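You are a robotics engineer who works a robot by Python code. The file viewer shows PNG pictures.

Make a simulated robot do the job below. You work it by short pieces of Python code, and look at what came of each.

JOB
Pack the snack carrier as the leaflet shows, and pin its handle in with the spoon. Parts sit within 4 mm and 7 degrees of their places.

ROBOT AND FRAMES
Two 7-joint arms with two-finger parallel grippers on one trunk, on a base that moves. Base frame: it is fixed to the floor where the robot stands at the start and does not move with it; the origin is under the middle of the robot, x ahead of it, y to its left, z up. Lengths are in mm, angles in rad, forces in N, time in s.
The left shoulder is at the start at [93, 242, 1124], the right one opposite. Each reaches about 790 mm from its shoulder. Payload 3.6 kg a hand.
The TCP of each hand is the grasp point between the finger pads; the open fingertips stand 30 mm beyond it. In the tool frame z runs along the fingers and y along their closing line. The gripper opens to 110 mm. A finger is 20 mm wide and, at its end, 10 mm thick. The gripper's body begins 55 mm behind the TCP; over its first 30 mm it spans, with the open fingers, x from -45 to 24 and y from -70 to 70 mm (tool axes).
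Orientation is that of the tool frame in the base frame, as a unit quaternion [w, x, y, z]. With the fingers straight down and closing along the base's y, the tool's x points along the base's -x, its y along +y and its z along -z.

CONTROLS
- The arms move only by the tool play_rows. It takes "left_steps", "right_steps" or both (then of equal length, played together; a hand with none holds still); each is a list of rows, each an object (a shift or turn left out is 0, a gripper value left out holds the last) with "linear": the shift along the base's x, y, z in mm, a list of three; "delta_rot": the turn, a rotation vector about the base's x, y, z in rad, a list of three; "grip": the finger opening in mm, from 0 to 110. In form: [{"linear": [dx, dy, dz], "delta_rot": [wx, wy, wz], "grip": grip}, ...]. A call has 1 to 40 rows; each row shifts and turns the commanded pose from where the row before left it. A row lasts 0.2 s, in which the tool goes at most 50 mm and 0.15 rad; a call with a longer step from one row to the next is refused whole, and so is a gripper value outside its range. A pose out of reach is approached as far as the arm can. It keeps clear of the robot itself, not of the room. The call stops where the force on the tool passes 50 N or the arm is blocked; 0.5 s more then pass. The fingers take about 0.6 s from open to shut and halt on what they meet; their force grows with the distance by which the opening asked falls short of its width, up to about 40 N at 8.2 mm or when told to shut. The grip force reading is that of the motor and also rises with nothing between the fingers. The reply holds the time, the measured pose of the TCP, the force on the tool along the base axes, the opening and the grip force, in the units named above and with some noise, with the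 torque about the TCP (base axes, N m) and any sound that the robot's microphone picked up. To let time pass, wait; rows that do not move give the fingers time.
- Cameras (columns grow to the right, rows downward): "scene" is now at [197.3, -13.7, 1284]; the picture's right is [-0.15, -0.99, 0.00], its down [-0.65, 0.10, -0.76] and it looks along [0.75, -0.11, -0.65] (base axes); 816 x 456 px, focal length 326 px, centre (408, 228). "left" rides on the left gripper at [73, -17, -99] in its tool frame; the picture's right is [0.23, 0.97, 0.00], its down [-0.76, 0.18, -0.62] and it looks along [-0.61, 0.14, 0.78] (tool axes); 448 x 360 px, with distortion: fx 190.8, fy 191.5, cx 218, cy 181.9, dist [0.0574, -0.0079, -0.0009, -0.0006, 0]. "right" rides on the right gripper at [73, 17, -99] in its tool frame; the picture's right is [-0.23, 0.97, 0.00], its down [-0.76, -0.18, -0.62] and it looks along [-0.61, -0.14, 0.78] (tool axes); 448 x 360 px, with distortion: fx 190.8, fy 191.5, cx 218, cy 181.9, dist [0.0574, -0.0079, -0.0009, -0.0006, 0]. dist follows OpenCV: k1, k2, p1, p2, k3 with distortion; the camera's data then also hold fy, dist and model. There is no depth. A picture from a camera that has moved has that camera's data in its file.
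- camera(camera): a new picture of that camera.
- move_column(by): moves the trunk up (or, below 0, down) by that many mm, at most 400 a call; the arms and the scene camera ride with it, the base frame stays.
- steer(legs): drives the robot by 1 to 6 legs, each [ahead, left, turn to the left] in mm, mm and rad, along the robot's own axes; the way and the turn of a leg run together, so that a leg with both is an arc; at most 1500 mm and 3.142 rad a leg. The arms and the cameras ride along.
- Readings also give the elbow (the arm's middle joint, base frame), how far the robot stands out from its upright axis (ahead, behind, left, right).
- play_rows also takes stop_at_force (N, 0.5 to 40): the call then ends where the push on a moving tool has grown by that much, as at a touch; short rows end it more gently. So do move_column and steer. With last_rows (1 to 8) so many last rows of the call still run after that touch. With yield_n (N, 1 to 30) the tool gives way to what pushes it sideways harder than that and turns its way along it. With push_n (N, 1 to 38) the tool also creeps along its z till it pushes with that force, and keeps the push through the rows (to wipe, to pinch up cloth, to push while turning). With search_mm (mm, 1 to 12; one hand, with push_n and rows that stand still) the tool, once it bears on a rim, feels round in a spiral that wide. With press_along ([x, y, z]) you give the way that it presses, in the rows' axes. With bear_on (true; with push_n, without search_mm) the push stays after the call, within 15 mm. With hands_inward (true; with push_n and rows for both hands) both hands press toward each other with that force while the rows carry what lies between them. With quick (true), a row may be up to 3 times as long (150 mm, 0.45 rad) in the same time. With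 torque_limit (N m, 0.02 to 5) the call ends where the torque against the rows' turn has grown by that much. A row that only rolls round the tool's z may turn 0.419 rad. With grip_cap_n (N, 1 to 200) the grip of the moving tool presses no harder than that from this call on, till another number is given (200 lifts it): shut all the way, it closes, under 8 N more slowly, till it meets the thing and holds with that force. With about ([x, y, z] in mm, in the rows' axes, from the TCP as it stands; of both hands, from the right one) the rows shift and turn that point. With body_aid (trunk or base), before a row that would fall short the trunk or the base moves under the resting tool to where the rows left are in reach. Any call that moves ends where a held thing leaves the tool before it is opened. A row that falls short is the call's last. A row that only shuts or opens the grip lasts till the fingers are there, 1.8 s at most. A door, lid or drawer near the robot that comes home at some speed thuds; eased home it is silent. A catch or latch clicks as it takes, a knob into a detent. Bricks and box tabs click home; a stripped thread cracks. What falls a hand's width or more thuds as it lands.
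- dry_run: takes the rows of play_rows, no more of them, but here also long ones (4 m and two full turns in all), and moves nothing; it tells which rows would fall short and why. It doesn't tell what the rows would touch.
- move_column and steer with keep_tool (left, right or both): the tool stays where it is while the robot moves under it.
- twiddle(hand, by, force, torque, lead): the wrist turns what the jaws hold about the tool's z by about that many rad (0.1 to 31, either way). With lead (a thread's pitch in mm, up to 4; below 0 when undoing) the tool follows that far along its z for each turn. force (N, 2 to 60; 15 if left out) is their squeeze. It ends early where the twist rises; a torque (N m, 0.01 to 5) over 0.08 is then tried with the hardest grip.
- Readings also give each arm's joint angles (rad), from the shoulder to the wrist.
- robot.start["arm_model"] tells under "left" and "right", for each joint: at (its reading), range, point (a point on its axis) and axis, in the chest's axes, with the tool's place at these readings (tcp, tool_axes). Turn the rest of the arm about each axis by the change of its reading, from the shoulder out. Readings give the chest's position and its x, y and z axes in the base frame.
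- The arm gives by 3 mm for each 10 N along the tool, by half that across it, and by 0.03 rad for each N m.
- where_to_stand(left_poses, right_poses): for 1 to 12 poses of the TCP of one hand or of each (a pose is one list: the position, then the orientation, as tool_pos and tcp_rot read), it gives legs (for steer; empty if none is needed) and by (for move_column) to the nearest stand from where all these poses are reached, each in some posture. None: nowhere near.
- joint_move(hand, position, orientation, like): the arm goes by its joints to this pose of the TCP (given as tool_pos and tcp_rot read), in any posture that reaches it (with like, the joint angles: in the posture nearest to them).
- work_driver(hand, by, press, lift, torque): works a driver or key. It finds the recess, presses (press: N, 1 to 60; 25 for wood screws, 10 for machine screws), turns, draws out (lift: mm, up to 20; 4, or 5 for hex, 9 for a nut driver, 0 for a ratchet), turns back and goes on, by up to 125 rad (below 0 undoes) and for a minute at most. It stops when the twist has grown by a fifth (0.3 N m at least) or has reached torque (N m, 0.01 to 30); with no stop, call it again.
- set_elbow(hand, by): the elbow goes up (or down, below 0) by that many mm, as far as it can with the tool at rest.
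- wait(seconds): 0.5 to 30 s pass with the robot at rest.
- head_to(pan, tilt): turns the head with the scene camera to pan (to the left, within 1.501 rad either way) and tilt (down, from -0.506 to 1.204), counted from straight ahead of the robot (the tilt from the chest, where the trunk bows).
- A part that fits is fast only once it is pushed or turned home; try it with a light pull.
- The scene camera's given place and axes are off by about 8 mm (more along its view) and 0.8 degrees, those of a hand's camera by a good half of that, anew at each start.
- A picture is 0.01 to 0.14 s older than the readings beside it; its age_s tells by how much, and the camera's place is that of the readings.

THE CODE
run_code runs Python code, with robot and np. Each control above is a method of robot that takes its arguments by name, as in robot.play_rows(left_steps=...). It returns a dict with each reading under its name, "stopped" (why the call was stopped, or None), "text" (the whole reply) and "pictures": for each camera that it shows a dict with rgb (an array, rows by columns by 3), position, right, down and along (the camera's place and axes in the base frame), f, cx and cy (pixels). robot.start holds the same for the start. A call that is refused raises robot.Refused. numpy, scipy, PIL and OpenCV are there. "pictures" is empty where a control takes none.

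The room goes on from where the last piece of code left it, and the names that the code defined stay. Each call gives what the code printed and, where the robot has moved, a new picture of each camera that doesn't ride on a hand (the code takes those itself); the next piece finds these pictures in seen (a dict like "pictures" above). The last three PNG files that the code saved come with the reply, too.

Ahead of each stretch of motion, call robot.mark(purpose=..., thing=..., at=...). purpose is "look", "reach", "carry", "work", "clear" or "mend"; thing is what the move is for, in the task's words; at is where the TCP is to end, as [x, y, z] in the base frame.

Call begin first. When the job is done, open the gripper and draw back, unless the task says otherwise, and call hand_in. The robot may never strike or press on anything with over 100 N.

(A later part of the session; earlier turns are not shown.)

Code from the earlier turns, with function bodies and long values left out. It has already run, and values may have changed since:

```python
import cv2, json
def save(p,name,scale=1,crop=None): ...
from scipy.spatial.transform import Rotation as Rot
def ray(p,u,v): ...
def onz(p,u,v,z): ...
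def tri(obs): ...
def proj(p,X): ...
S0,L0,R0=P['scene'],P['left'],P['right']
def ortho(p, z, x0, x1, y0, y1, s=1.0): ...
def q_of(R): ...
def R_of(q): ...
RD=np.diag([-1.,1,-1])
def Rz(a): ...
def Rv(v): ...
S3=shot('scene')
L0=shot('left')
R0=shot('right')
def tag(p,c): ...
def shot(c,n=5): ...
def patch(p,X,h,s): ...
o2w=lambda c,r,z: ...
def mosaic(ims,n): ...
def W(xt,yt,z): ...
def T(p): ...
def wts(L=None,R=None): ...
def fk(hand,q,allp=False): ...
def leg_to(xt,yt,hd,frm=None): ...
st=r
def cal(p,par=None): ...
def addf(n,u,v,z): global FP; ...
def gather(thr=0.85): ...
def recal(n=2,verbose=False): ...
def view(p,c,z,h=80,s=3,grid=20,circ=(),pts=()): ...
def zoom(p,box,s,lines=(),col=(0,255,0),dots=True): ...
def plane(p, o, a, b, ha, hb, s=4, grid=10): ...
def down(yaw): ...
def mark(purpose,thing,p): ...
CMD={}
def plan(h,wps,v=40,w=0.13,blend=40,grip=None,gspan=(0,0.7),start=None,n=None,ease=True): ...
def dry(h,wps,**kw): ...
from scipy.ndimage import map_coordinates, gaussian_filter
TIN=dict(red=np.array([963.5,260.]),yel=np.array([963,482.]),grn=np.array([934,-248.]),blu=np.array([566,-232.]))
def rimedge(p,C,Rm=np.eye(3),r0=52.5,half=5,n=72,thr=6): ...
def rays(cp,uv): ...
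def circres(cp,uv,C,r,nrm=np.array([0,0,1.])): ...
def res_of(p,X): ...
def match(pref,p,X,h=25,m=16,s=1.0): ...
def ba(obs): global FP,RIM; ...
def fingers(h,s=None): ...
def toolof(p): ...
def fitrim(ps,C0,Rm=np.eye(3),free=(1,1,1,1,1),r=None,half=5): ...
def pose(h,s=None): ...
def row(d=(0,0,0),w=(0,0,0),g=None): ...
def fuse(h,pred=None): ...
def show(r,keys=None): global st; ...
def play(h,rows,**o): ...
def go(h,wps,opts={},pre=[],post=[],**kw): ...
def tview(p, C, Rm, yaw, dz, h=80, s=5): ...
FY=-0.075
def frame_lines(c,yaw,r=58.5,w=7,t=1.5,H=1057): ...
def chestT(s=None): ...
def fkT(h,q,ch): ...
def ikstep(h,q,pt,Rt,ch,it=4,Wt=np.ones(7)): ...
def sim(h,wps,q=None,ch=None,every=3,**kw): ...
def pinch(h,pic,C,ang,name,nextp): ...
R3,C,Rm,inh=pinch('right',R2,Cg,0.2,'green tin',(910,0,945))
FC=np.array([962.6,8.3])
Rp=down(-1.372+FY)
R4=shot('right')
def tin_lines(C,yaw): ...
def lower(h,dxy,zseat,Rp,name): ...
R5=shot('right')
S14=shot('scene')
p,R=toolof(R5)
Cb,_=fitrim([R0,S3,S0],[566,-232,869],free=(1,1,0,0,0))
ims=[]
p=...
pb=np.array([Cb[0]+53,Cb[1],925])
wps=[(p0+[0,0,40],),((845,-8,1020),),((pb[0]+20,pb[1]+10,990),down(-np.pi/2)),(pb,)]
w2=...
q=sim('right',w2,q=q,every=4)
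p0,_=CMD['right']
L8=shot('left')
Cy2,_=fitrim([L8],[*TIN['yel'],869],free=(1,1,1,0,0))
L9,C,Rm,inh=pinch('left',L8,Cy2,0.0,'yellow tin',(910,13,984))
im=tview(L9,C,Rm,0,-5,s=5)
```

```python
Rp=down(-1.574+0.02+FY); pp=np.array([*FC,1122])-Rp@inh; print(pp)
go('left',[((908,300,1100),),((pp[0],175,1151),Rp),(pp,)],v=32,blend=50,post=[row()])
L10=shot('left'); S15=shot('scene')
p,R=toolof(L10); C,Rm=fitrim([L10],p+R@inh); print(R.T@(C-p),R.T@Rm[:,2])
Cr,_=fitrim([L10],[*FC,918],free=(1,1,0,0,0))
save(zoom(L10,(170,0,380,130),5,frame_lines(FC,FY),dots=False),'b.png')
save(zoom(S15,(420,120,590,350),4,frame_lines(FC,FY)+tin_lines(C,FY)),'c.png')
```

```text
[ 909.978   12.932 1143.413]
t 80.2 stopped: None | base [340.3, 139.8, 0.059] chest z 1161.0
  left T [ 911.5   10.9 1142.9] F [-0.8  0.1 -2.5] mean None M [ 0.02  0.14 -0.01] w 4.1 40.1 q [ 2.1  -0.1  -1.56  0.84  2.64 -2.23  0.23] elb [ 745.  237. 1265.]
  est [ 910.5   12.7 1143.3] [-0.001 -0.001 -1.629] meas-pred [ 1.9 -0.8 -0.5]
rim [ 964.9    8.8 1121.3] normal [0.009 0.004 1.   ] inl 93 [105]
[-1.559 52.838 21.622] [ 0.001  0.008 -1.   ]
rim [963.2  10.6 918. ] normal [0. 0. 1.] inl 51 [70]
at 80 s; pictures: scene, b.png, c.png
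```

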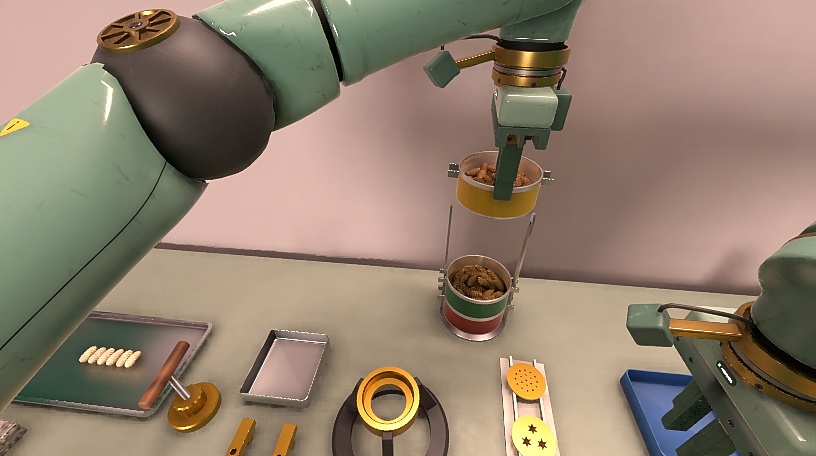

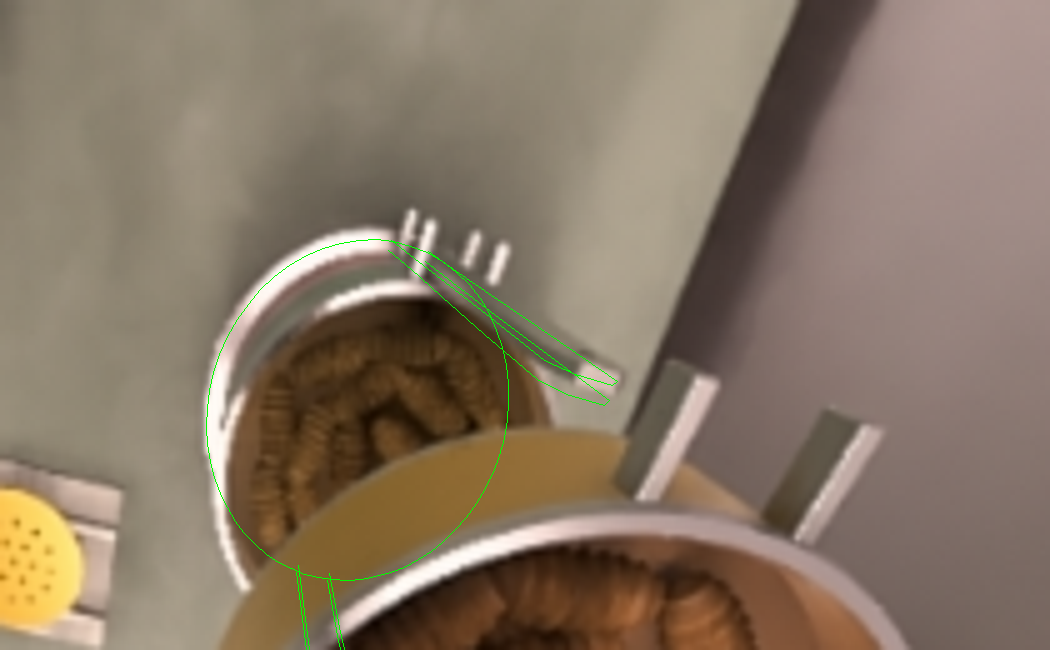

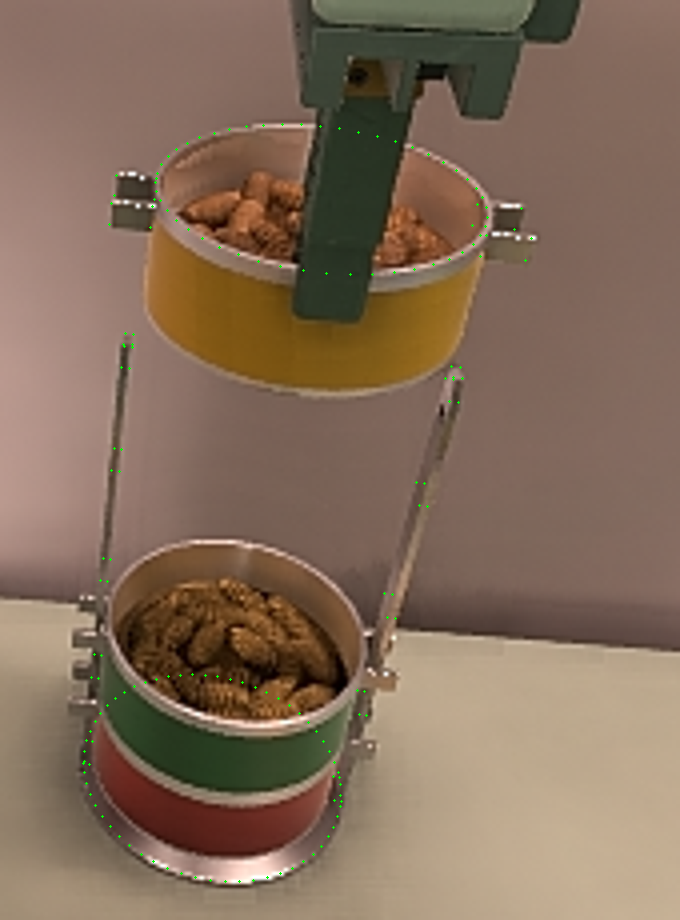

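```python
lower('left',(-1.5,1.1),985.5,Rp,'yellow tin')
L11=shot('left'); S16=shot('scene')
p,R=toolof(L11); C,Rm=fitrim([L11],p+R@inh); print(R.T@(C-p),R.T@Rm[:,2])
save(zoom(S16,(420,190,560,350),6),'c.png')
```

```text
t 83.7 stopped: None | base [340.4, 139.9, 0.059] chest z 1161.0
  left T [ 908.6   12.1 1066. ] F [ 2.2  0.2 -0.8] mean None M [ 0.05 -0.03  0.02] w 3.6 40.4 q [ 1.95 -0.02 -1.57  1.04  2.44 -2.06  0.23] elb [ 760.  258. 1222.]
  est [ 908.9   13.5 1066. ] [-0.    -0.002 -1.628] meas-pred [-0.3 -1.   0. ]
t 85.6 stopped: None | base [340.4, 139.8, 0.059] chest z 1161.0
  left T [908.8  13.3 995.1] F [ 1.4 -0.5 -1.8] mean None M [0.01 0.05 0.01] w 4.1 40.1 q [ 1.82 -0.   -1.59  1.1   2.27 -1.94  0.19] elb [ 768.  263. 1180.]
  est [908.9  13.9 996.3] [ 0.001  0.002 -1.629] meas-pred [-0.4  0.3 -0.9]
t 87.7 stopped: stopped in row 8 (left hand): the force on the tool changed by as much as was asked; the commanded pose now lies on the row's line, as far along as the tool got | base [340.3, 139.8, 0.059] chest z 1161.0
  left T [910.4  10.8 981.9] F [ 0.3 -1.4  0.2] mean None M [-0.02  0.01 -0.01] w 3.8 39.7 q [ 1.79 -0.01 -1.59  1.09  2.23 -1.92  0.18] elb [ 770.  261. 1172.]
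  est [910.5  11.2 982.7] [ 0.004  0.    -1.626] meas-pred None
rim [963.1   7.1 962.2] normal [-0.004 -0.002  1.   ] inl 82 [102]
[-1.569 52.82  21.325] [ 0.001 -0.004 -1.   ]
at 88 s; pictures: scene, c.png
```

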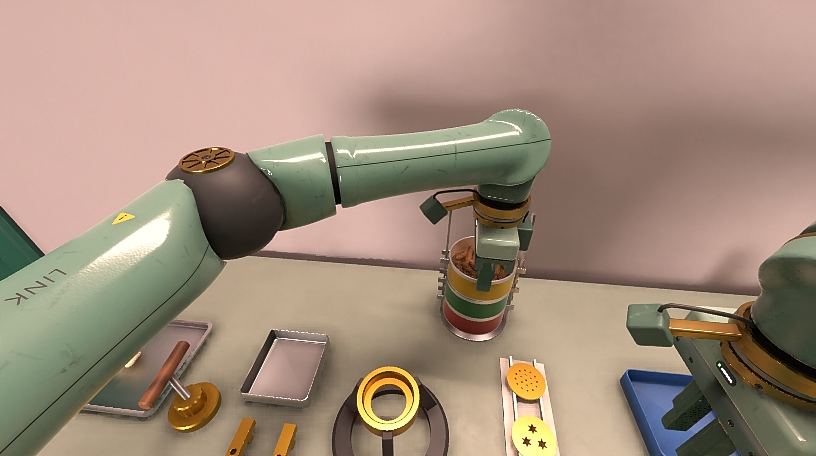

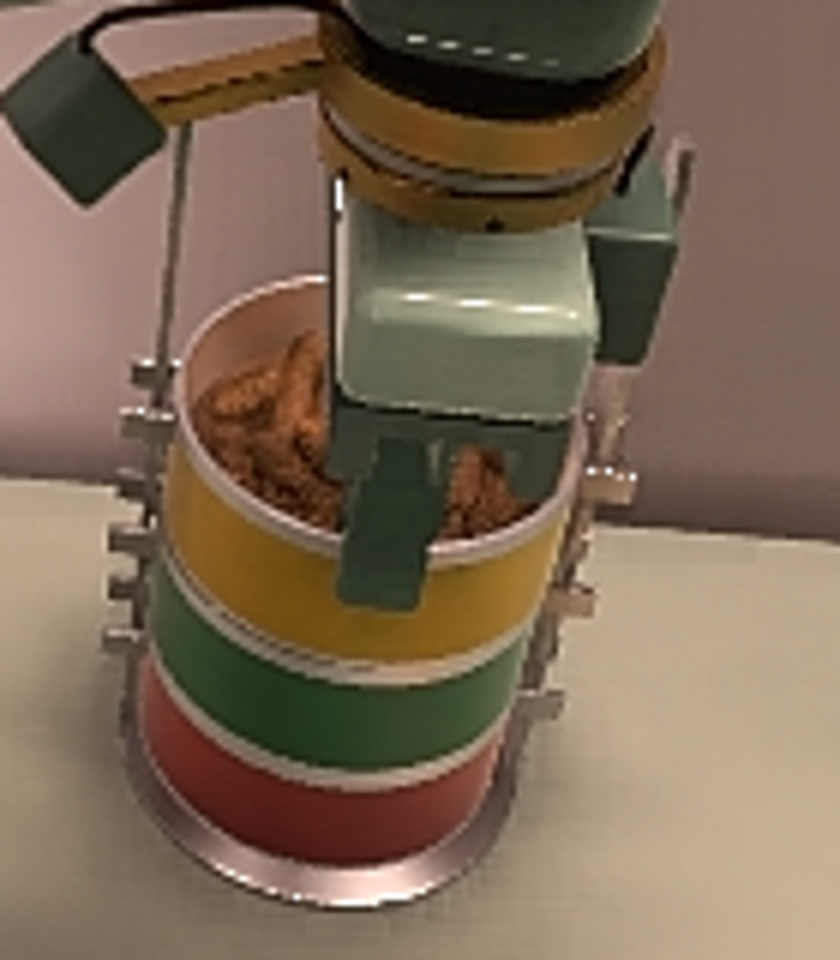

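```python
p0,_=CMD['left']
mark('clear','yellow tin',(790,210,1090))
go('left',[(p0+[0,0,40],),((850,22,1065),),((790,210,1090),)],pre=[row(g=16),row()])
pb=np.array([Cb[0]+53,Cb[1],925])
mark('reach','blue tin',pb-[0,0,37])
show(robot.move_column(by=80,keep_tool='right')); fuse('left'); fuse('right')
print(st['chest position'],st['chest axes'])
wps=[((pb[0]+15,pb[1]+12,955),down(-np.pi/2)),(pb,)]
q=sim('right',wps+[(pb-[0,0,37],)],every=2); dry('right',wps+[(pb-[0,0,37],)])
```

```text
t 90.7 stopped: None | base [340.3, 139.8, 0.059] chest z 1161.1
  left T [ 787.5  209.7 1090.9] F [ 0.1  0.9 -0.1] mean None M [-0.01 -0.01  0.03] w 15.9 0.1 q [ 2.12  0.72 -1.59  2.04  2.59 -2.02  0.47] elb [ 711.  483. 1250.]
  est [ 789.4  210.6 1090.4] [ 0.003 -0.002 -1.627] meas-pred [-1.2  1.1  0.8]
t 92.6 stopped: None | base [340.4, 139.9, 0.059] chest z 1242.3
  left T [ 788.5  211.3 1169.6] F [-0.1 -1.  -0.5] mean None M [-0.01  0.02  0.02] w 15.9 0.1 q [ 2.12  0.69 -1.7   1.95  2.57 -1.94  0.34] elb [ 686.  475. 1345.]
  right T [ 711.  -159.9 1001.9] F [-0.6  0.7 -0.3] mean None M [-0.02 -0.02 -0.02] w 16.3 0.2 q [ 1.5   0.98 -1.55  2.23 -2.31  1.85 -1.  ] elb [ 565. -419. 1204.]
  est [ 789.8  211.7 1169.7] [ 0.003  0.001 -1.627] meas-pred None
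  est [ 710.9 -159.7 1001.4] [-0.006  0.004 -1.569] meas-pred None
[382.2, 149.4, 1242.3] [[0.9924, 0.0605, -0.1073], [-0.0615, 0.9981, -0.0061], [0.1067, 0.0126, 0.9942]]
0 [ 701. -167.  995.] elb [ 561. -418. 1206.] q [ 1.49  1.01 -1.56  2.26 -2.32  1.84 -0.99] err 0.0
2 [ 659. -202.  969.] elb [ 507. -444. 1203.] q [ 1.4   1.2  -1.6   2.38 -2.37  1.74 -1.  ] err 0.0
4 [ 622. -232.  925.] elb [ 461. -457. 1200.] q [ 1.27  1.34 -1.67  2.42 -2.47  1.57 -0.99] err 0.0
6 [ 620. -234.  888.] elb [ 466. -454. 1187.] q [ 1.19  1.31 -1.72  2.35 -2.54  1.47 -0.94] err 0.0
7 every row is in reach
at 93 s; pictures: scene
```

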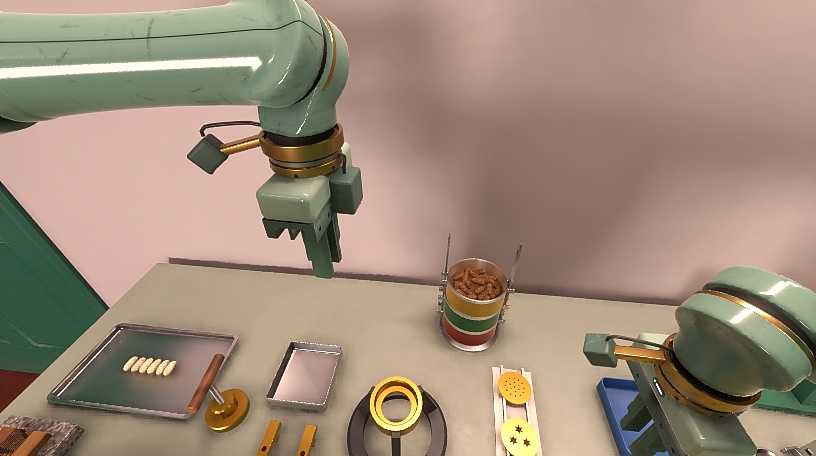

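```python
go('right',wps,v=30,post=[row()])
R6=shot('right'); Cb2,_=fitrim([R6],Cb); Cb2,_=fitrim([R6],Cb,free=(1,1,1,0,0))
save(R6,'a.png',2)
im=tview(R6,Cb2,np.eye(3),0,-5,s=4); cv2.line(im,(0,320),(640,320),(0,255,0)); save(mosaic([im,view(R6,Cb2,Cb2[2],s=4,circ=[53.2])],2),'c.png')
```

```text
t 94.4 stopped: None | base [340.3, 139.9, 0.059] chest z 1242.0
  right T [ 619.1 -234.3  926.8] F [ 1.4 -0.7  0.3] mean None M [-0.04 -0.02  0.02] w 16.3 0.1 q [ 1.26  1.35 -1.67  2.42 -2.48  1.56 -0.99] elb [ 452. -466. 1194.]
  est [ 619.1 -234.1  925.6] [ 0.002 -0.002 -1.57 ] meas-pred [-1.  -0.5  1.1]
rim [ 565.5 -236.7  868.5] normal [0.046 0.022 0.999] inl 55 [96]
rim [ 567.1 -235.4  873. ] normal [0. 0. 1.] inl 49 [101]
at 94 s; pictures: scene, a.png, c.png
```

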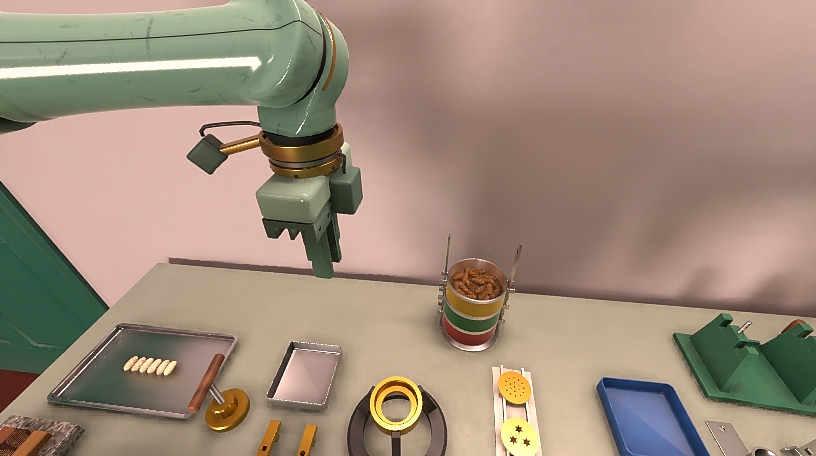

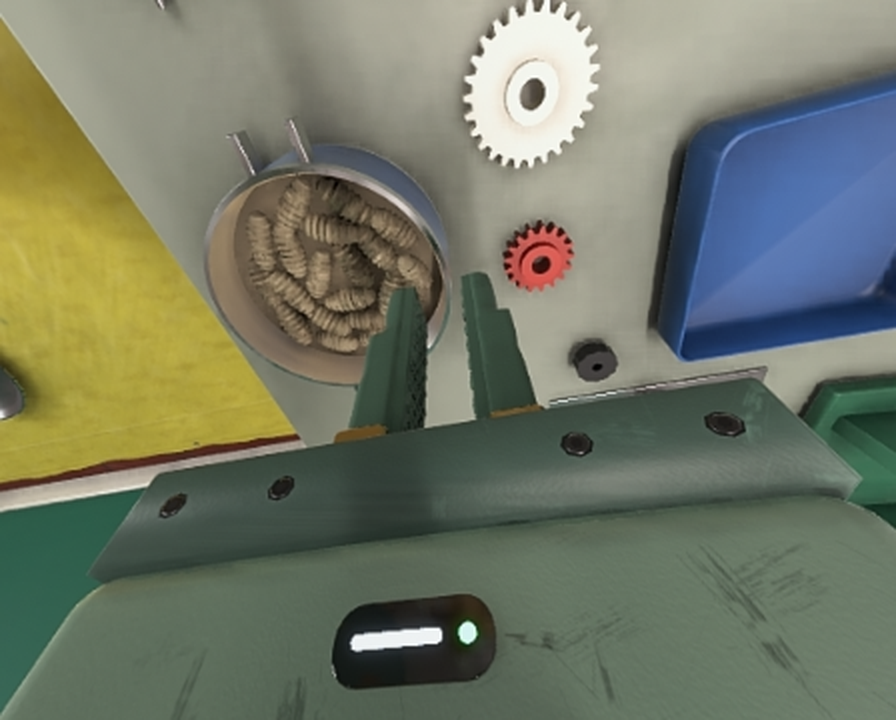

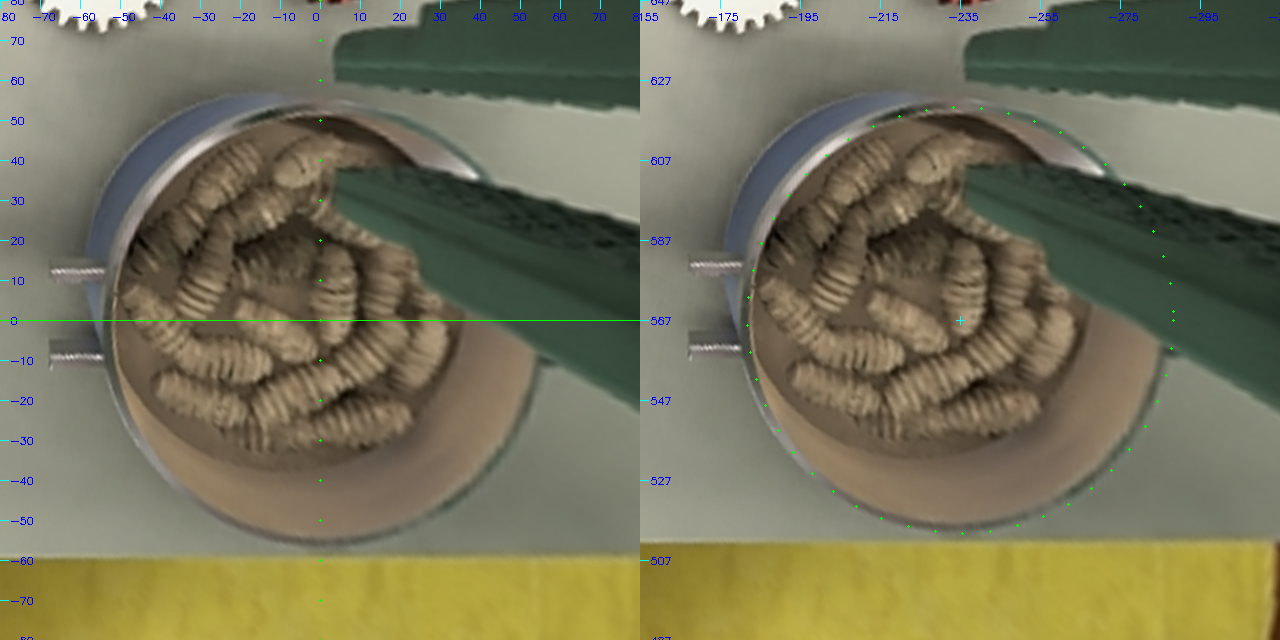

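```python
CHROMA=True
def rimedge(p,C,Rm=np.eye(3),r0=52.5,half=5,n=72,thr=6):
    cp=cal(p); f=p['rgb'].astype(float); g=f[...,2]
    if CHROMA: g=300*(np.log(f[...,2]+f[...,1]+20)-np.log(f[...,0]+10))
    H,W=g.shape; out=[]
    rs=np.arange(r0-half,r0+half,0.1)
    for a in np.arange(n)*2*np.pi/n:
        pts=np.array(C)+np.outer(rs,Rm@[np.cos(a),np.sin(a),0]); uv=proj(cp,pts)
        if uv.min()<2 or uv[:,0].max()>W-2 or uv[:,1].max()>H-2 or ((pts[0]-cp['position'])@cp['along'])<10: continue
        v=gaussian_filter(map_coordinates(g,[uv[:,1]-.5,uv[:,0]-.5],order=3,prefilter=False),3); d=np.gradient(v)
        i=d.argmax(); step=np.linalg.norm(uv[1]-uv[0])
        if 4<i<len(rs)-5 and d[i]/step>thr: out.append(uv[i])
    return np.array(out).reshape(-1,2)
fitrim([R3],[937.6,-250.7,910]); fitrim([R3],[937.6,-250.7,910],r=53.4)
Cb2,_=fitrim([R6],Cb); Cb2,_=fitrim([R6],Cb,free=(1,1,1,0,0))
im=tview(R6,Cb2,np.eye(3),0,-5,s=4); cv2.line(im,(0,320),(640,320),(0,255,0)); save(mosaic([im,view(R6,Cb2,Cb2[2],s=4,circ=[53.2])],2),'c.png')
print(toolof(R6)[0],CMD['right'][0])
```

```text
rim [ 937.3 -250.8  910.4] normal [ 0.015 -0.005  1.   ] inl 92 [105]
rim [ 937.5 -251.   909.9] normal [ 0.015 -0.006  1.   ] inl 93 [105]
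rim [ 566.4 -236.   870.1] normal [-0.003 -0.013  1.   ] inl 69 [105]
rim [ 566.2 -236.2  869.7] normal [0. 0. 1.] inl 68 [105]
[ 618.026 -234.31   925.45 ] [ 619.06  -234.058  925.562]
at 94 s; pictures: c.png
```

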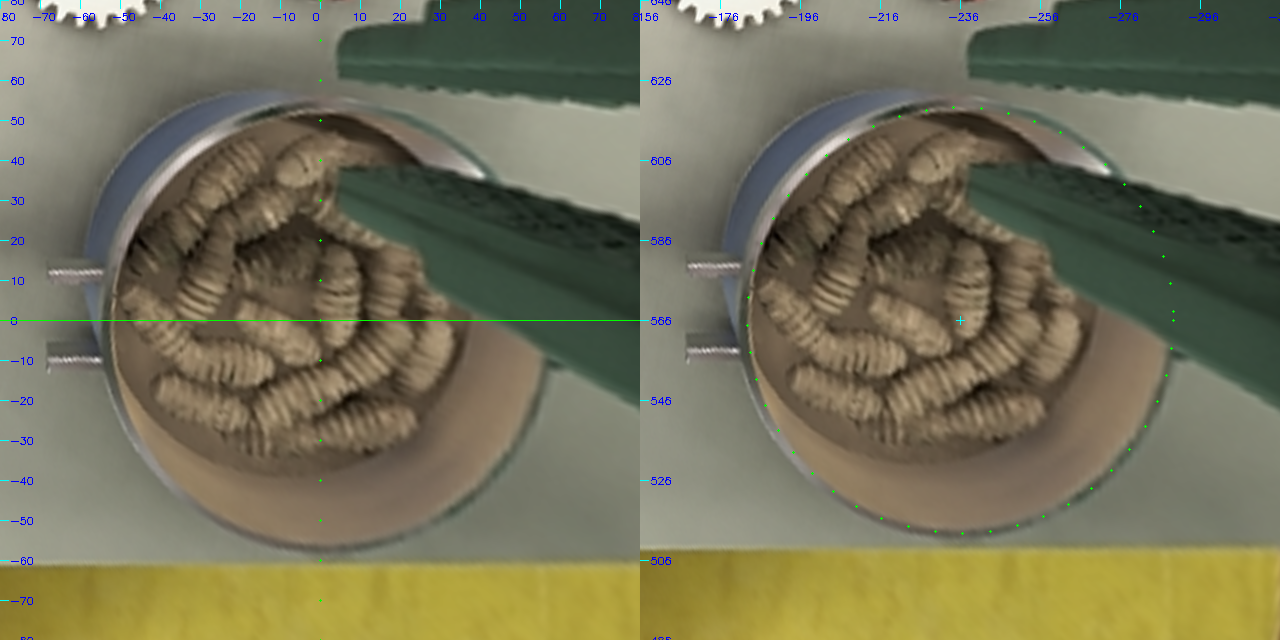

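```python
h='right'; t=np.array([620.6,-235.0,887.8])
mark('reach','blue tin',t)
r=go(h,[(t+[0,0,22],down(-np.pi/2)),(t,)],v=9,blend=8,ease=False,opts=dict(stop_at_force=4))
assert CMD[h][0][2]<891
play(h,[row(g=0),row()])
mark('carry','blue tin',(909,12,1027))
play(h,[row((x,0,z)) for x,z in((0,3),(0,8),(1,12),(3,12),(3,7))]+[row(),row()])
R7=shot(h); p,R=toolof(R7); C,Rm=fitrim([R7],p+R@[0,-53,18.5]); inh=R.T@(C-p); print('in hand',inh,R.T@Rm[:,2])
im=tview(R7,C,Rm,0,-5,s=5); cv2.line(im,(0,400),(800,400),(0,255,0)); save(im,'c.png')
print(Rot.from_matrix(R@RD.T).as_rotvec())
w2=[((760,-170,1060),down(-np.pi)),((868,-60,1150),down(-np.pi*1.42)),((909,12,1142),down(-1.5*np.pi+FY)),((909,12,1028),)]
q=sim('right',w2,every=4); dry('right',w2)
```

```text
t 96.3 stopped: None | base [340.3, 139.8, 0.059] chest z 1241.9
  right T [ 618.1 -234.8  888.6] F [ 1.3  0.1 -0.7] mean None M [0.01 0.01 0.  ] w 16.3 0.0 q [ 1.17  1.31 -1.71  2.35 -2.55  1.46 -0.94] elb [ 461. -457. 1185.]
  est [ 619.8 -234.6  887.8] [ 0.001 -0.001 -1.57 ] meas-pred [-2.4  1.3  0.1]
t 97.1 stopped: None | base [340.3, 139.8, 0.059] chest z 1242.0
  right T [ 618.3 -234.9  888.8] F [ 1.4 -0.6 -0.1] mean [-0.02, -0.5, 0.06] M [0.05 0.03 0.03] w 4.0 40.2 q [ 1.17  1.31 -1.7   2.35 -2.55  1.46 -0.94] elb [ 461. -457. 1185.]
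  est [ 619.4 -234.4  887.9] [ 0.001 -0.001 -1.57 ] meas-pred [-1.4  0.7  0.3]
t 99.2 stopped: None | base [340.3, 139.8, 0.059] chest z 1241.9
  right T [ 629.  -236.   929.4] F [-0.3 -0.3 -2.6] mean [-0.31, -0.07, -2.17] M [ 0.05 -0.12  0.04] w 4.1 40.4 q [ 1.26  1.34 -1.64  2.4  -2.46  1.58 -1.01] elb [ 454. -467. 1201.]
  est [ 627.1 -234.7  929.7] [ 0.002 -0.003 -1.57 ] meas-pred [ 2.5 -1.1 -0.7]
rim [ 576.5 -236.4  909.7] normal [-0.039 -0.008  0.999] inl 76 [101]
in hand [ -1.273 -52.328  18.948] [-0.009 -0.033 -0.999]
[ 0.004 -0.005 -1.569]
0 [ 632. -233.  931.] elb [ 465. -456. 1199.] q [ 1.27  1.33 -1.63  2.4  -2.46  1.59 -0.97] err 0.0
4 [ 672. -213.  971.] elb [ 503. -445. 1198.] q [ 1.35  1.21 -1.51  2.33 -2.38  1.77 -0.56] err 0.0
8 [ 715. -192. 1014.] elb [ 545. -427. 1200.] q [ 1.42  1.07 -1.39  2.22 -2.34  1.95 -0.13] err 0.0
12 [ 757. -171. 1057.] elb [ 586. -401. 1207.] q [ 1.48  0.91 -1.31  2.06 -2.35  2.12  0.27] err 0.0
16 [ 799. -130. 1092.] elb [ 633. -358. 1215.] q [ 1.54  0.71 -1.26  1.87 -2.43  2.28  0.7 ] err 0.0
20 [ 841.  -88. 1127.] elb [ 671. -306. 1230.] q [ 1.61  0.51 -1.22  1.63 -2.53  2.41  1.08] err 0.0
24 [ 890.  -21. 1146.] elb [ 703. -222. 1242.] q [ 1.65  0.22 -1.19  1.27 -2.68  2.47  1.46] err 0.0
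28 [ 909.   12. 1042.] elb [ 703. -183. 1174.] q [ 1.43  0.09 -1.14  1.14 -2.81  2.28  1.67] err 0.0
29 [ 909.   12. 1028.] elb [ 701. -182. 1165.] q [ 1.4   0.09 -1.14  1.13 -2.81  2.26  1.68] err 0.0
30 every row is in reach
at 99 s; pictures: scene, c.png
```

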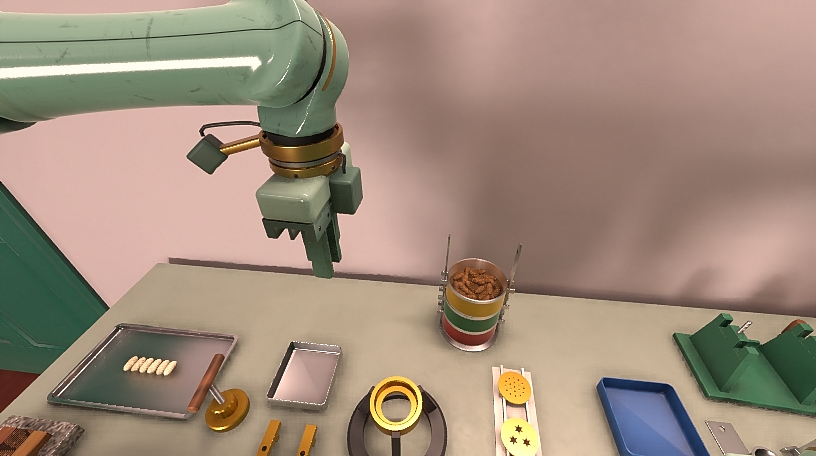

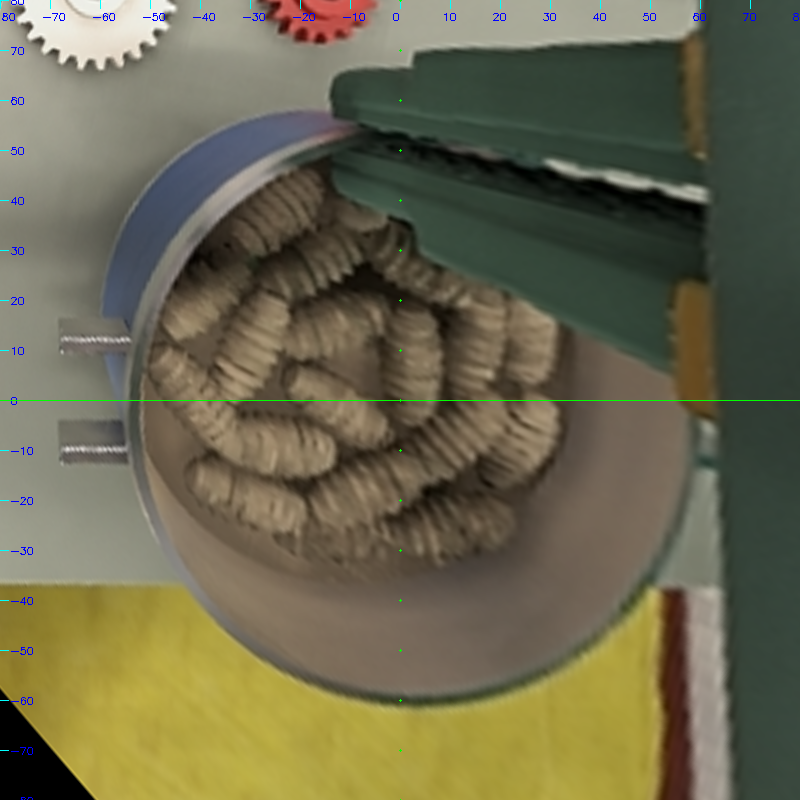

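```python
FC=np.array([963.0,8.0])
Rp=down(-1.5*np.pi+FY+0.01); pp=np.array([*FC,1122])-Rp@np.array([-1,-53,19.]); print(pp)
go('right',[((750,-175,1085),down(-np.pi)),((850,-70,1153),down(-np.pi*1.38)),(pp,Rp)],v=32,blend=50,post=[row()])
R8=shot('right'); S17=shot('scene')
p,R=toolof(R8)
for CHROMA in(True,False):
    C,Rm=fitrim([R8],p+R@inh); print(R.T@(C-p),R.T@Rm[:,2])
Cr,_=fitrim([R8],[*FC,962.5],free=(1,1,0,0,0)); print(p)
save(zoom(R8,(50,0,260,130),5,frame_lines(FC,FY),dots=False),'b.png')
save(zoom(S17,(410,140,580,370),4,frame_lines(FC,FY)+tin_lines(C,FY)),'c.png')
im=tview(R8,C,Rm,FY,-5,s=4); cv2.line(im,(0,320),(800,320),(0,255,0)); save(im,'a.png')
```

```text
[ 910.047   10.445 1141.   ]
t 105.4 stopped: None | base [340.3, 139.8, 0.059] chest z 1240.8
  right T [ 911.5   10.7 1140.2] F [ 0.3  0.1 -2.9] mean None M [0.02 0.12 0.04] w 4.1 40.2 q [ 1.75  0.12 -1.36  1.08 -2.4   2.24  1.71] elb [ 704. -197. 1265.]
  est [ 910.2   10.1 1140.7] [ 0.001 -0.     1.506] meas-pred [ 0.6 -1.2 -1.2]
rim [ 961.4    5.6 1121.3] normal [0.02 0.02 1.  ] inl 78 [109]
[ -1.202 -51.671  18.124] [-0.023 -0.019 -1.   ]
rim [ 963.7    6.9 1116.8] normal [-0.011 -0.019  1.   ] inl 50 [79]
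[ -2.654 -53.836  22.593] [ 0.019  0.01  -1.   ]
rim [961.2   6.3 962.5] normal [0. 0. 1.] inl 52 [84]
[ 909.769    7.727 1139.407]
at 105 s; pictures: scene, b.png, c.png, a.png
```

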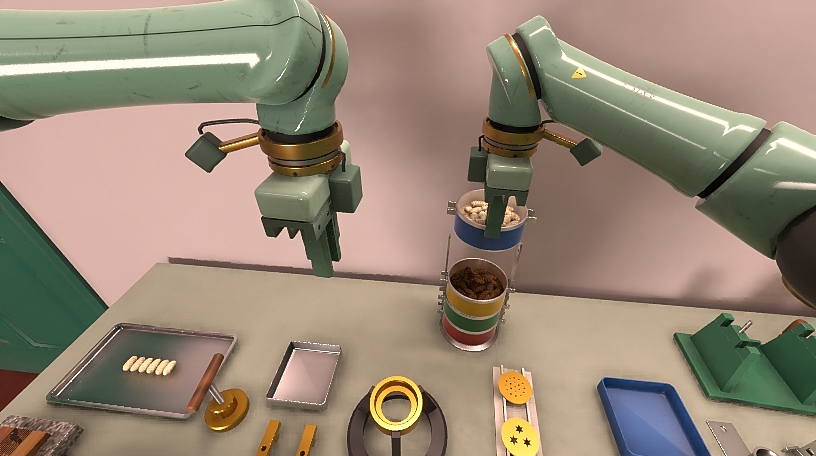

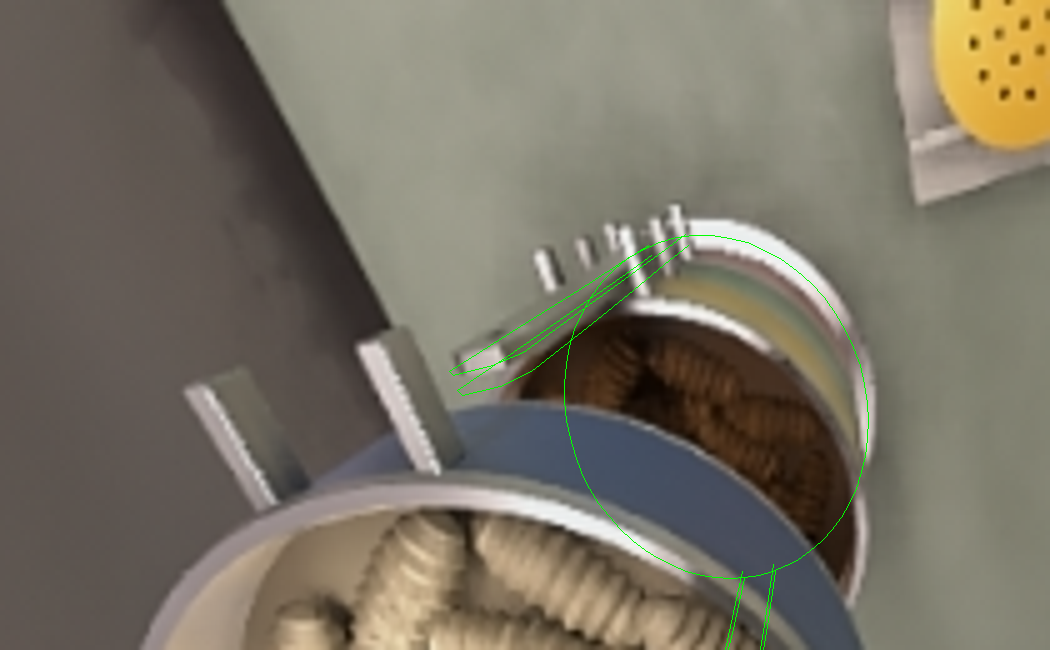

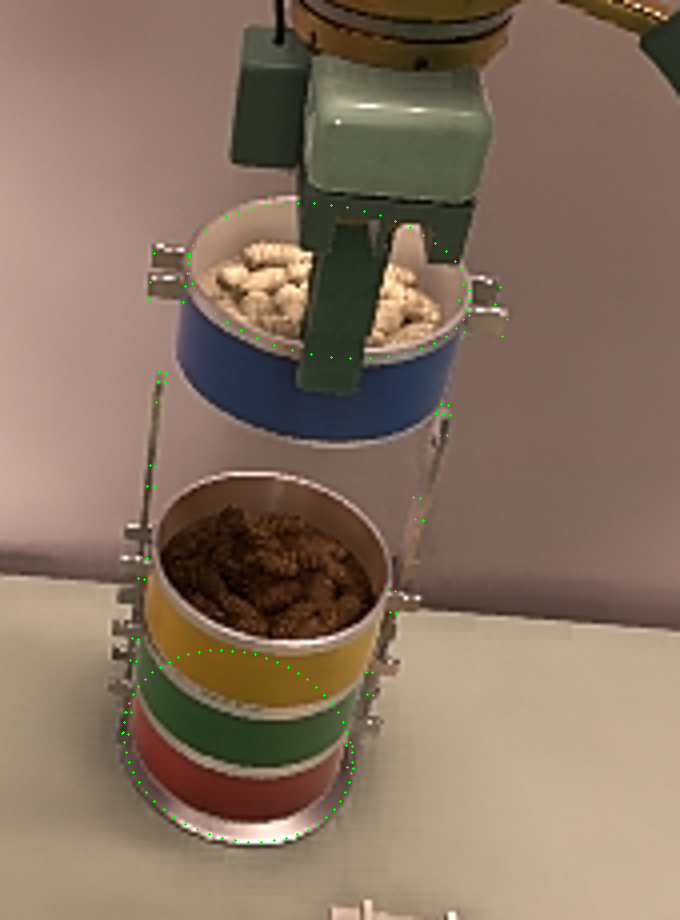

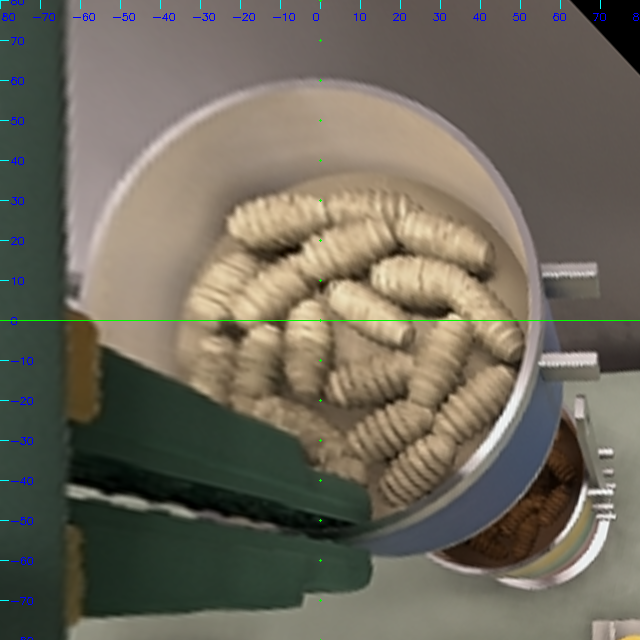

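```python
lower('right',(0.2,0.1),1026.5,Rp,'blue tin')
R9=shot('right'); S18=shot('scene'); CHROMA=True
p,R=toolof(R9); C,Rm=fitrim([R9],p+R@inh); print(R.T@(C-p),R.T@Rm[:,2])
save(zoom(S18,(410,210,550,370),6),'c.png'); save(R9,'a.png',2)
```

```text
t 108.6 stopped: stopped in row 8 (right hand): the force on the tool changed by as much as was asked; the commanded pose now lies on the row's line, as far along as the tool got | base [340.3, 139.8, 0.059] chest z 1240.8
  right T [ 911.6   10.5 1083.6] F [-1.6 -0.5 -0.8] mean None M [-0.02  0.13 -0.01] w 4.1 40.0 q [ 1.64  0.13 -1.37  1.13 -2.44  2.14  1.79] elb [ 705. -198. 1232.]
  est [ 911.3   11.2 1083.6] [-0.009  0.001  1.506] meas-pred None
Traceback (most recent call last):
  File "code41", line 2, in <module>
    lower('right',(0.2,0.1),1026.5,Rp,'blue tin')
    ~~~~~^^^^^^^^^^^^^^^^^^^^^^^^^^^^^^^^^^^^^^^^
  File "code31", line 6, in lower
    if r['stopped']: raise Exception('touch at the top')
                     ^^^^^^^^^^^^^^^^^^^^^^^^^^^^^^^^^^^
Exception: touch at the top
at 109 s; pictures: scene
```

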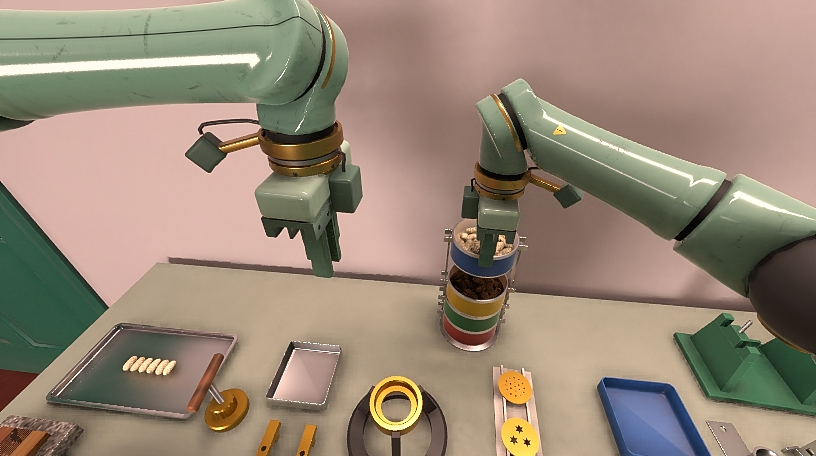

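```python
R9=shot('right'); S18=shot('scene'); 
p,R=toolof(R9)
for CHROMA in(False,True):
    C,Rm=fitrim([R9],p+R@inh); print(R.T@(C-p),R.T@Rm[:,2])
print(p,Rot.from_matrix(R@RD.T).as_rotvec())
save(zoom(S18,(430,205,545,290),10),'c.png'); save(zoom(R9,(50,40,260,240),5,frame_lines(FC,FY)),'a.png')
im=tview(R9,C,Rm,FY,-5,s=5); cv2.line(im,(0,400),(800,400),(0,255,0)); save(im,'b.png')
```

```text
rim [ 964.7   10.9 1061.7] normal [-0.016 -0.006  1.   ] inl 52 [81]
[ -2.479 -53.635  22.224] [ 0.015  0.011 -1.   ]
rim [ 962.6    9.7 1065.9] normal [0.017 0.029 0.999] inl 85 [108]
[ -1.124 -51.668  17.98 ] [-0.023 -0.02  -1.   ]
[ 910.912   11.999 1083.661] [-0.01   0.002  1.507]
at 109 s; pictures: c.png, a.png, b.png
```

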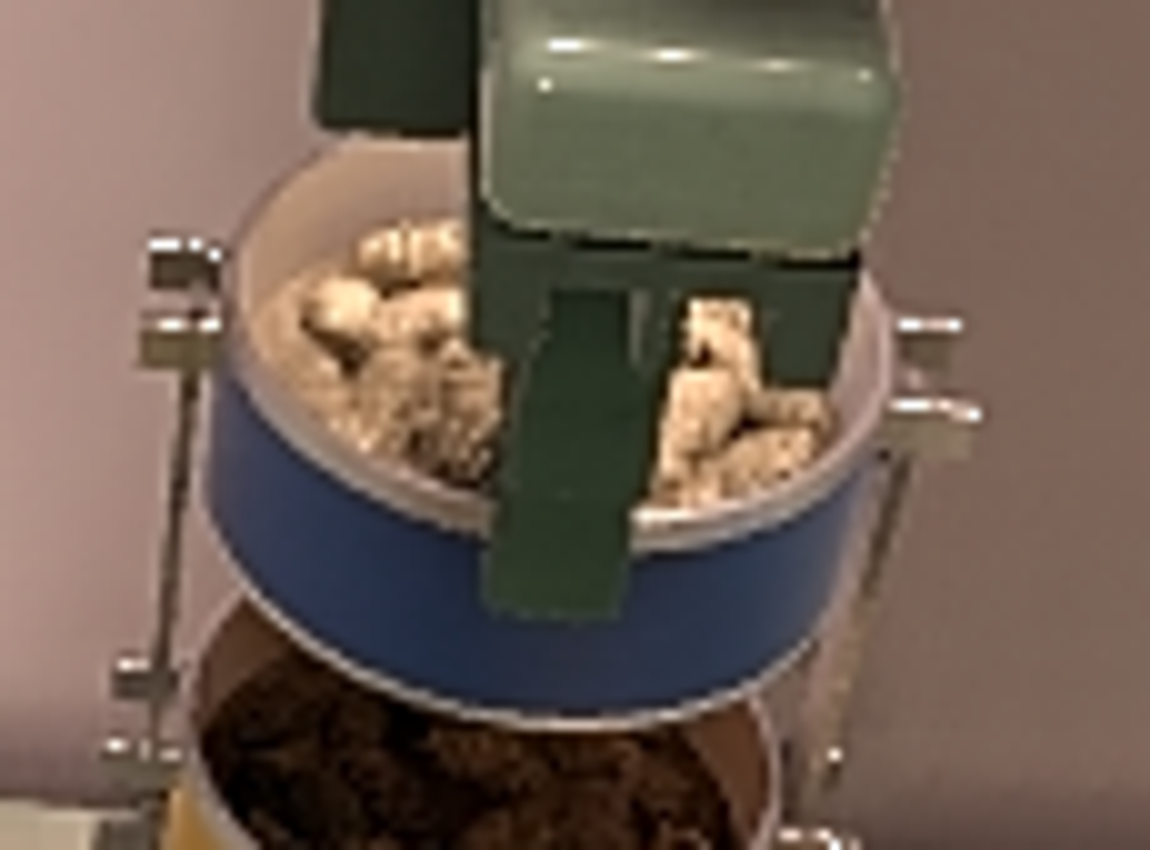

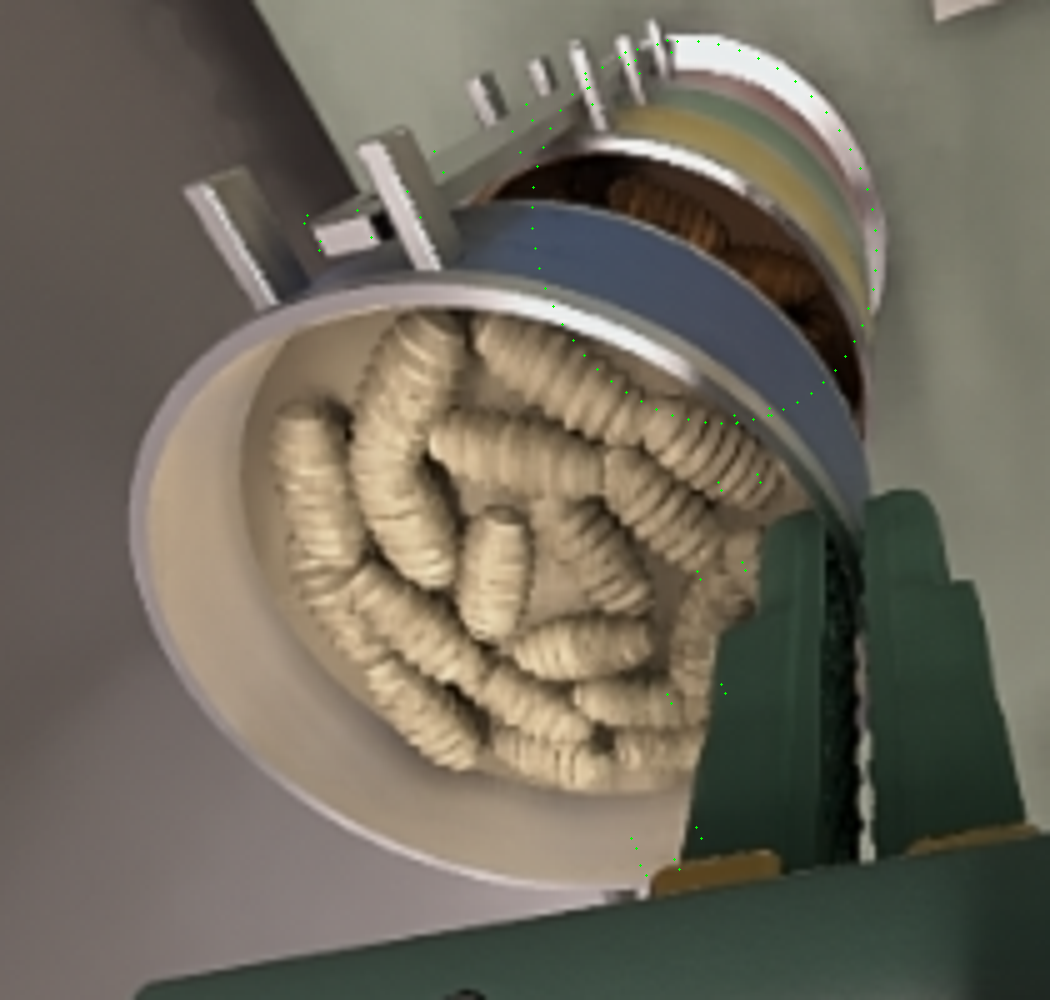

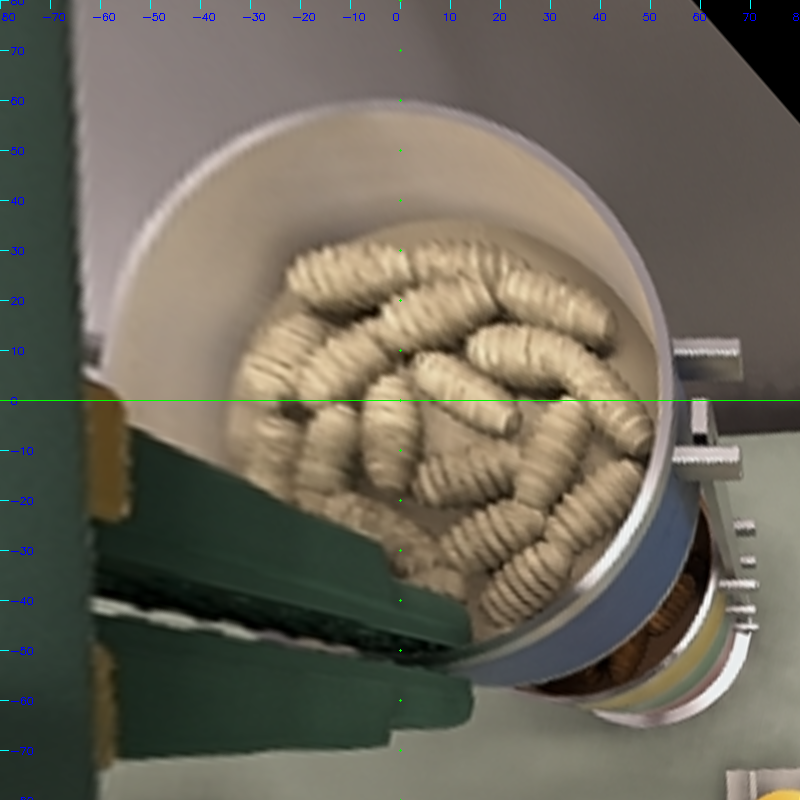

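```python
cp=cal(S18)
pr=[onz(cp,430+u/10,205+v/10,1059.5) for u,v in[(200,246),(190,323),(920,324),(920,407)]]
print(np.array(pr),(pr[0]+pr[1])/2,(pr[2]+pr[3])/2)
save(mosaic([zoom(p,(435,220,465,255),14) for p in(S17,S18)]+[zoom(p,(505,228,535,263),14) for p in(S17,S18)],2),'a.png')
print([np.array([*FC,0])+Rz(FY)@[0,s*58.5,1057] for s in(1,-1)])
```

```text
[[ 977.307   67.21  1059.5  ]
 [ 955.932   68.774 1059.5  ]
 [ 968.847  -52.765 1059.5  ]
 [ 946.976  -49.138 1059.5  ]] [ 966.619   67.992 1059.5  ] [ 957.912  -50.951 1059.5  ]
[array([ 967.383,   66.336, 1057.   ]), array([ 958.617,  -50.336, 1057.   ])]
at 109 s; pictures: a.png
```

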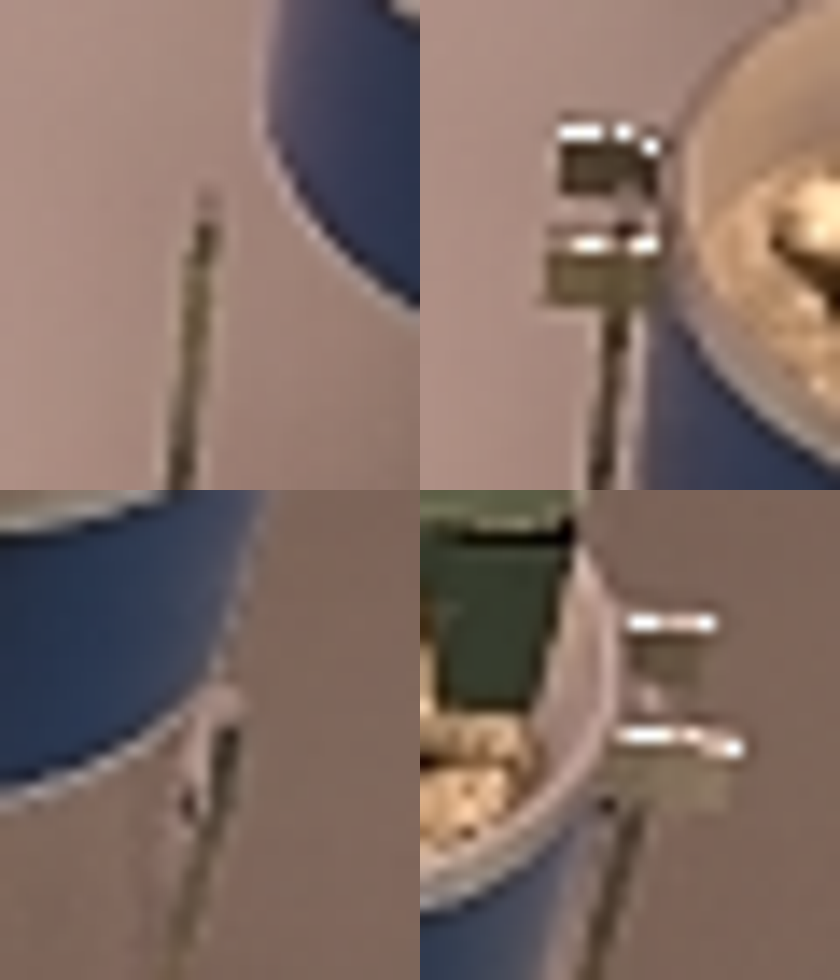

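```python
pt=np.array([909.7,10.3,0])
r=go('right',[(pt+[0,0,1082],Rp),(pt+[0,0,1036],)],v=6,blend=1,opts=dict(stop_at_force=4))
if not r['stopped']: go('right',[(pt+[0,0,1019],Rp)],v=2.5,ease=False,opts=dict(stop_at_force=3))
R10=shot('right'); S19=shot('scene')
p,R=toolof(R10); C,Rm=fitrim([R10],p+R@inh); print(R.T@(C-p),R.T@Rm[:,2])
save(zoom(S19,(410,210,550,370),6),'c.png'); save(R10,'a.png',2)
```

```text
t 112.0 stopped: None | base [340.3, 139.8, 0.059] chest z 1240.8
  right T [ 910.7    9.8 1037.4] F [-0.6 -0.2 -2.2] mean None M [-0.04  0.09  0.02] w 4.1 40.2 q [ 1.54  0.14 -1.37  1.15 -2.46  2.06  1.84] elb [ 699. -205. 1203.]
  est [ 909.3   10.1 1036.6] [0.001 0.    1.505] meas-pred [-0.8 -0.5  1.3]
t 113.7 stopped: stopped in row 6 (right hand): the force on the tool changed by as much as was asked; the commanded pose now lies on the row's line, as far along as the tool got | base [340.3, 139.8, 0.059] chest z 1240.8
  right T [ 910.1    9.  1027.3] F [-0.  -0.2 -1.5] mean None M [-0.01 -0.02 -0.01] w 4.1 40.0 q [ 1.52  0.14 -1.37  1.15 -2.46  2.04  1.85] elb [ 700. -203. 1197.]
  est [ 909.5    8.8 1027.5] [-0.001 -0.002  1.503] meas-pred None
rim [ 960.5    6.5 1010.3] normal [0.011 0.023 1.   ] inl 75 [105]
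[ -1.301 -51.48   17.504] [-0.025 -0.012 -1.   ]
at 114 s; pictures: scene, c.png, a.png
```

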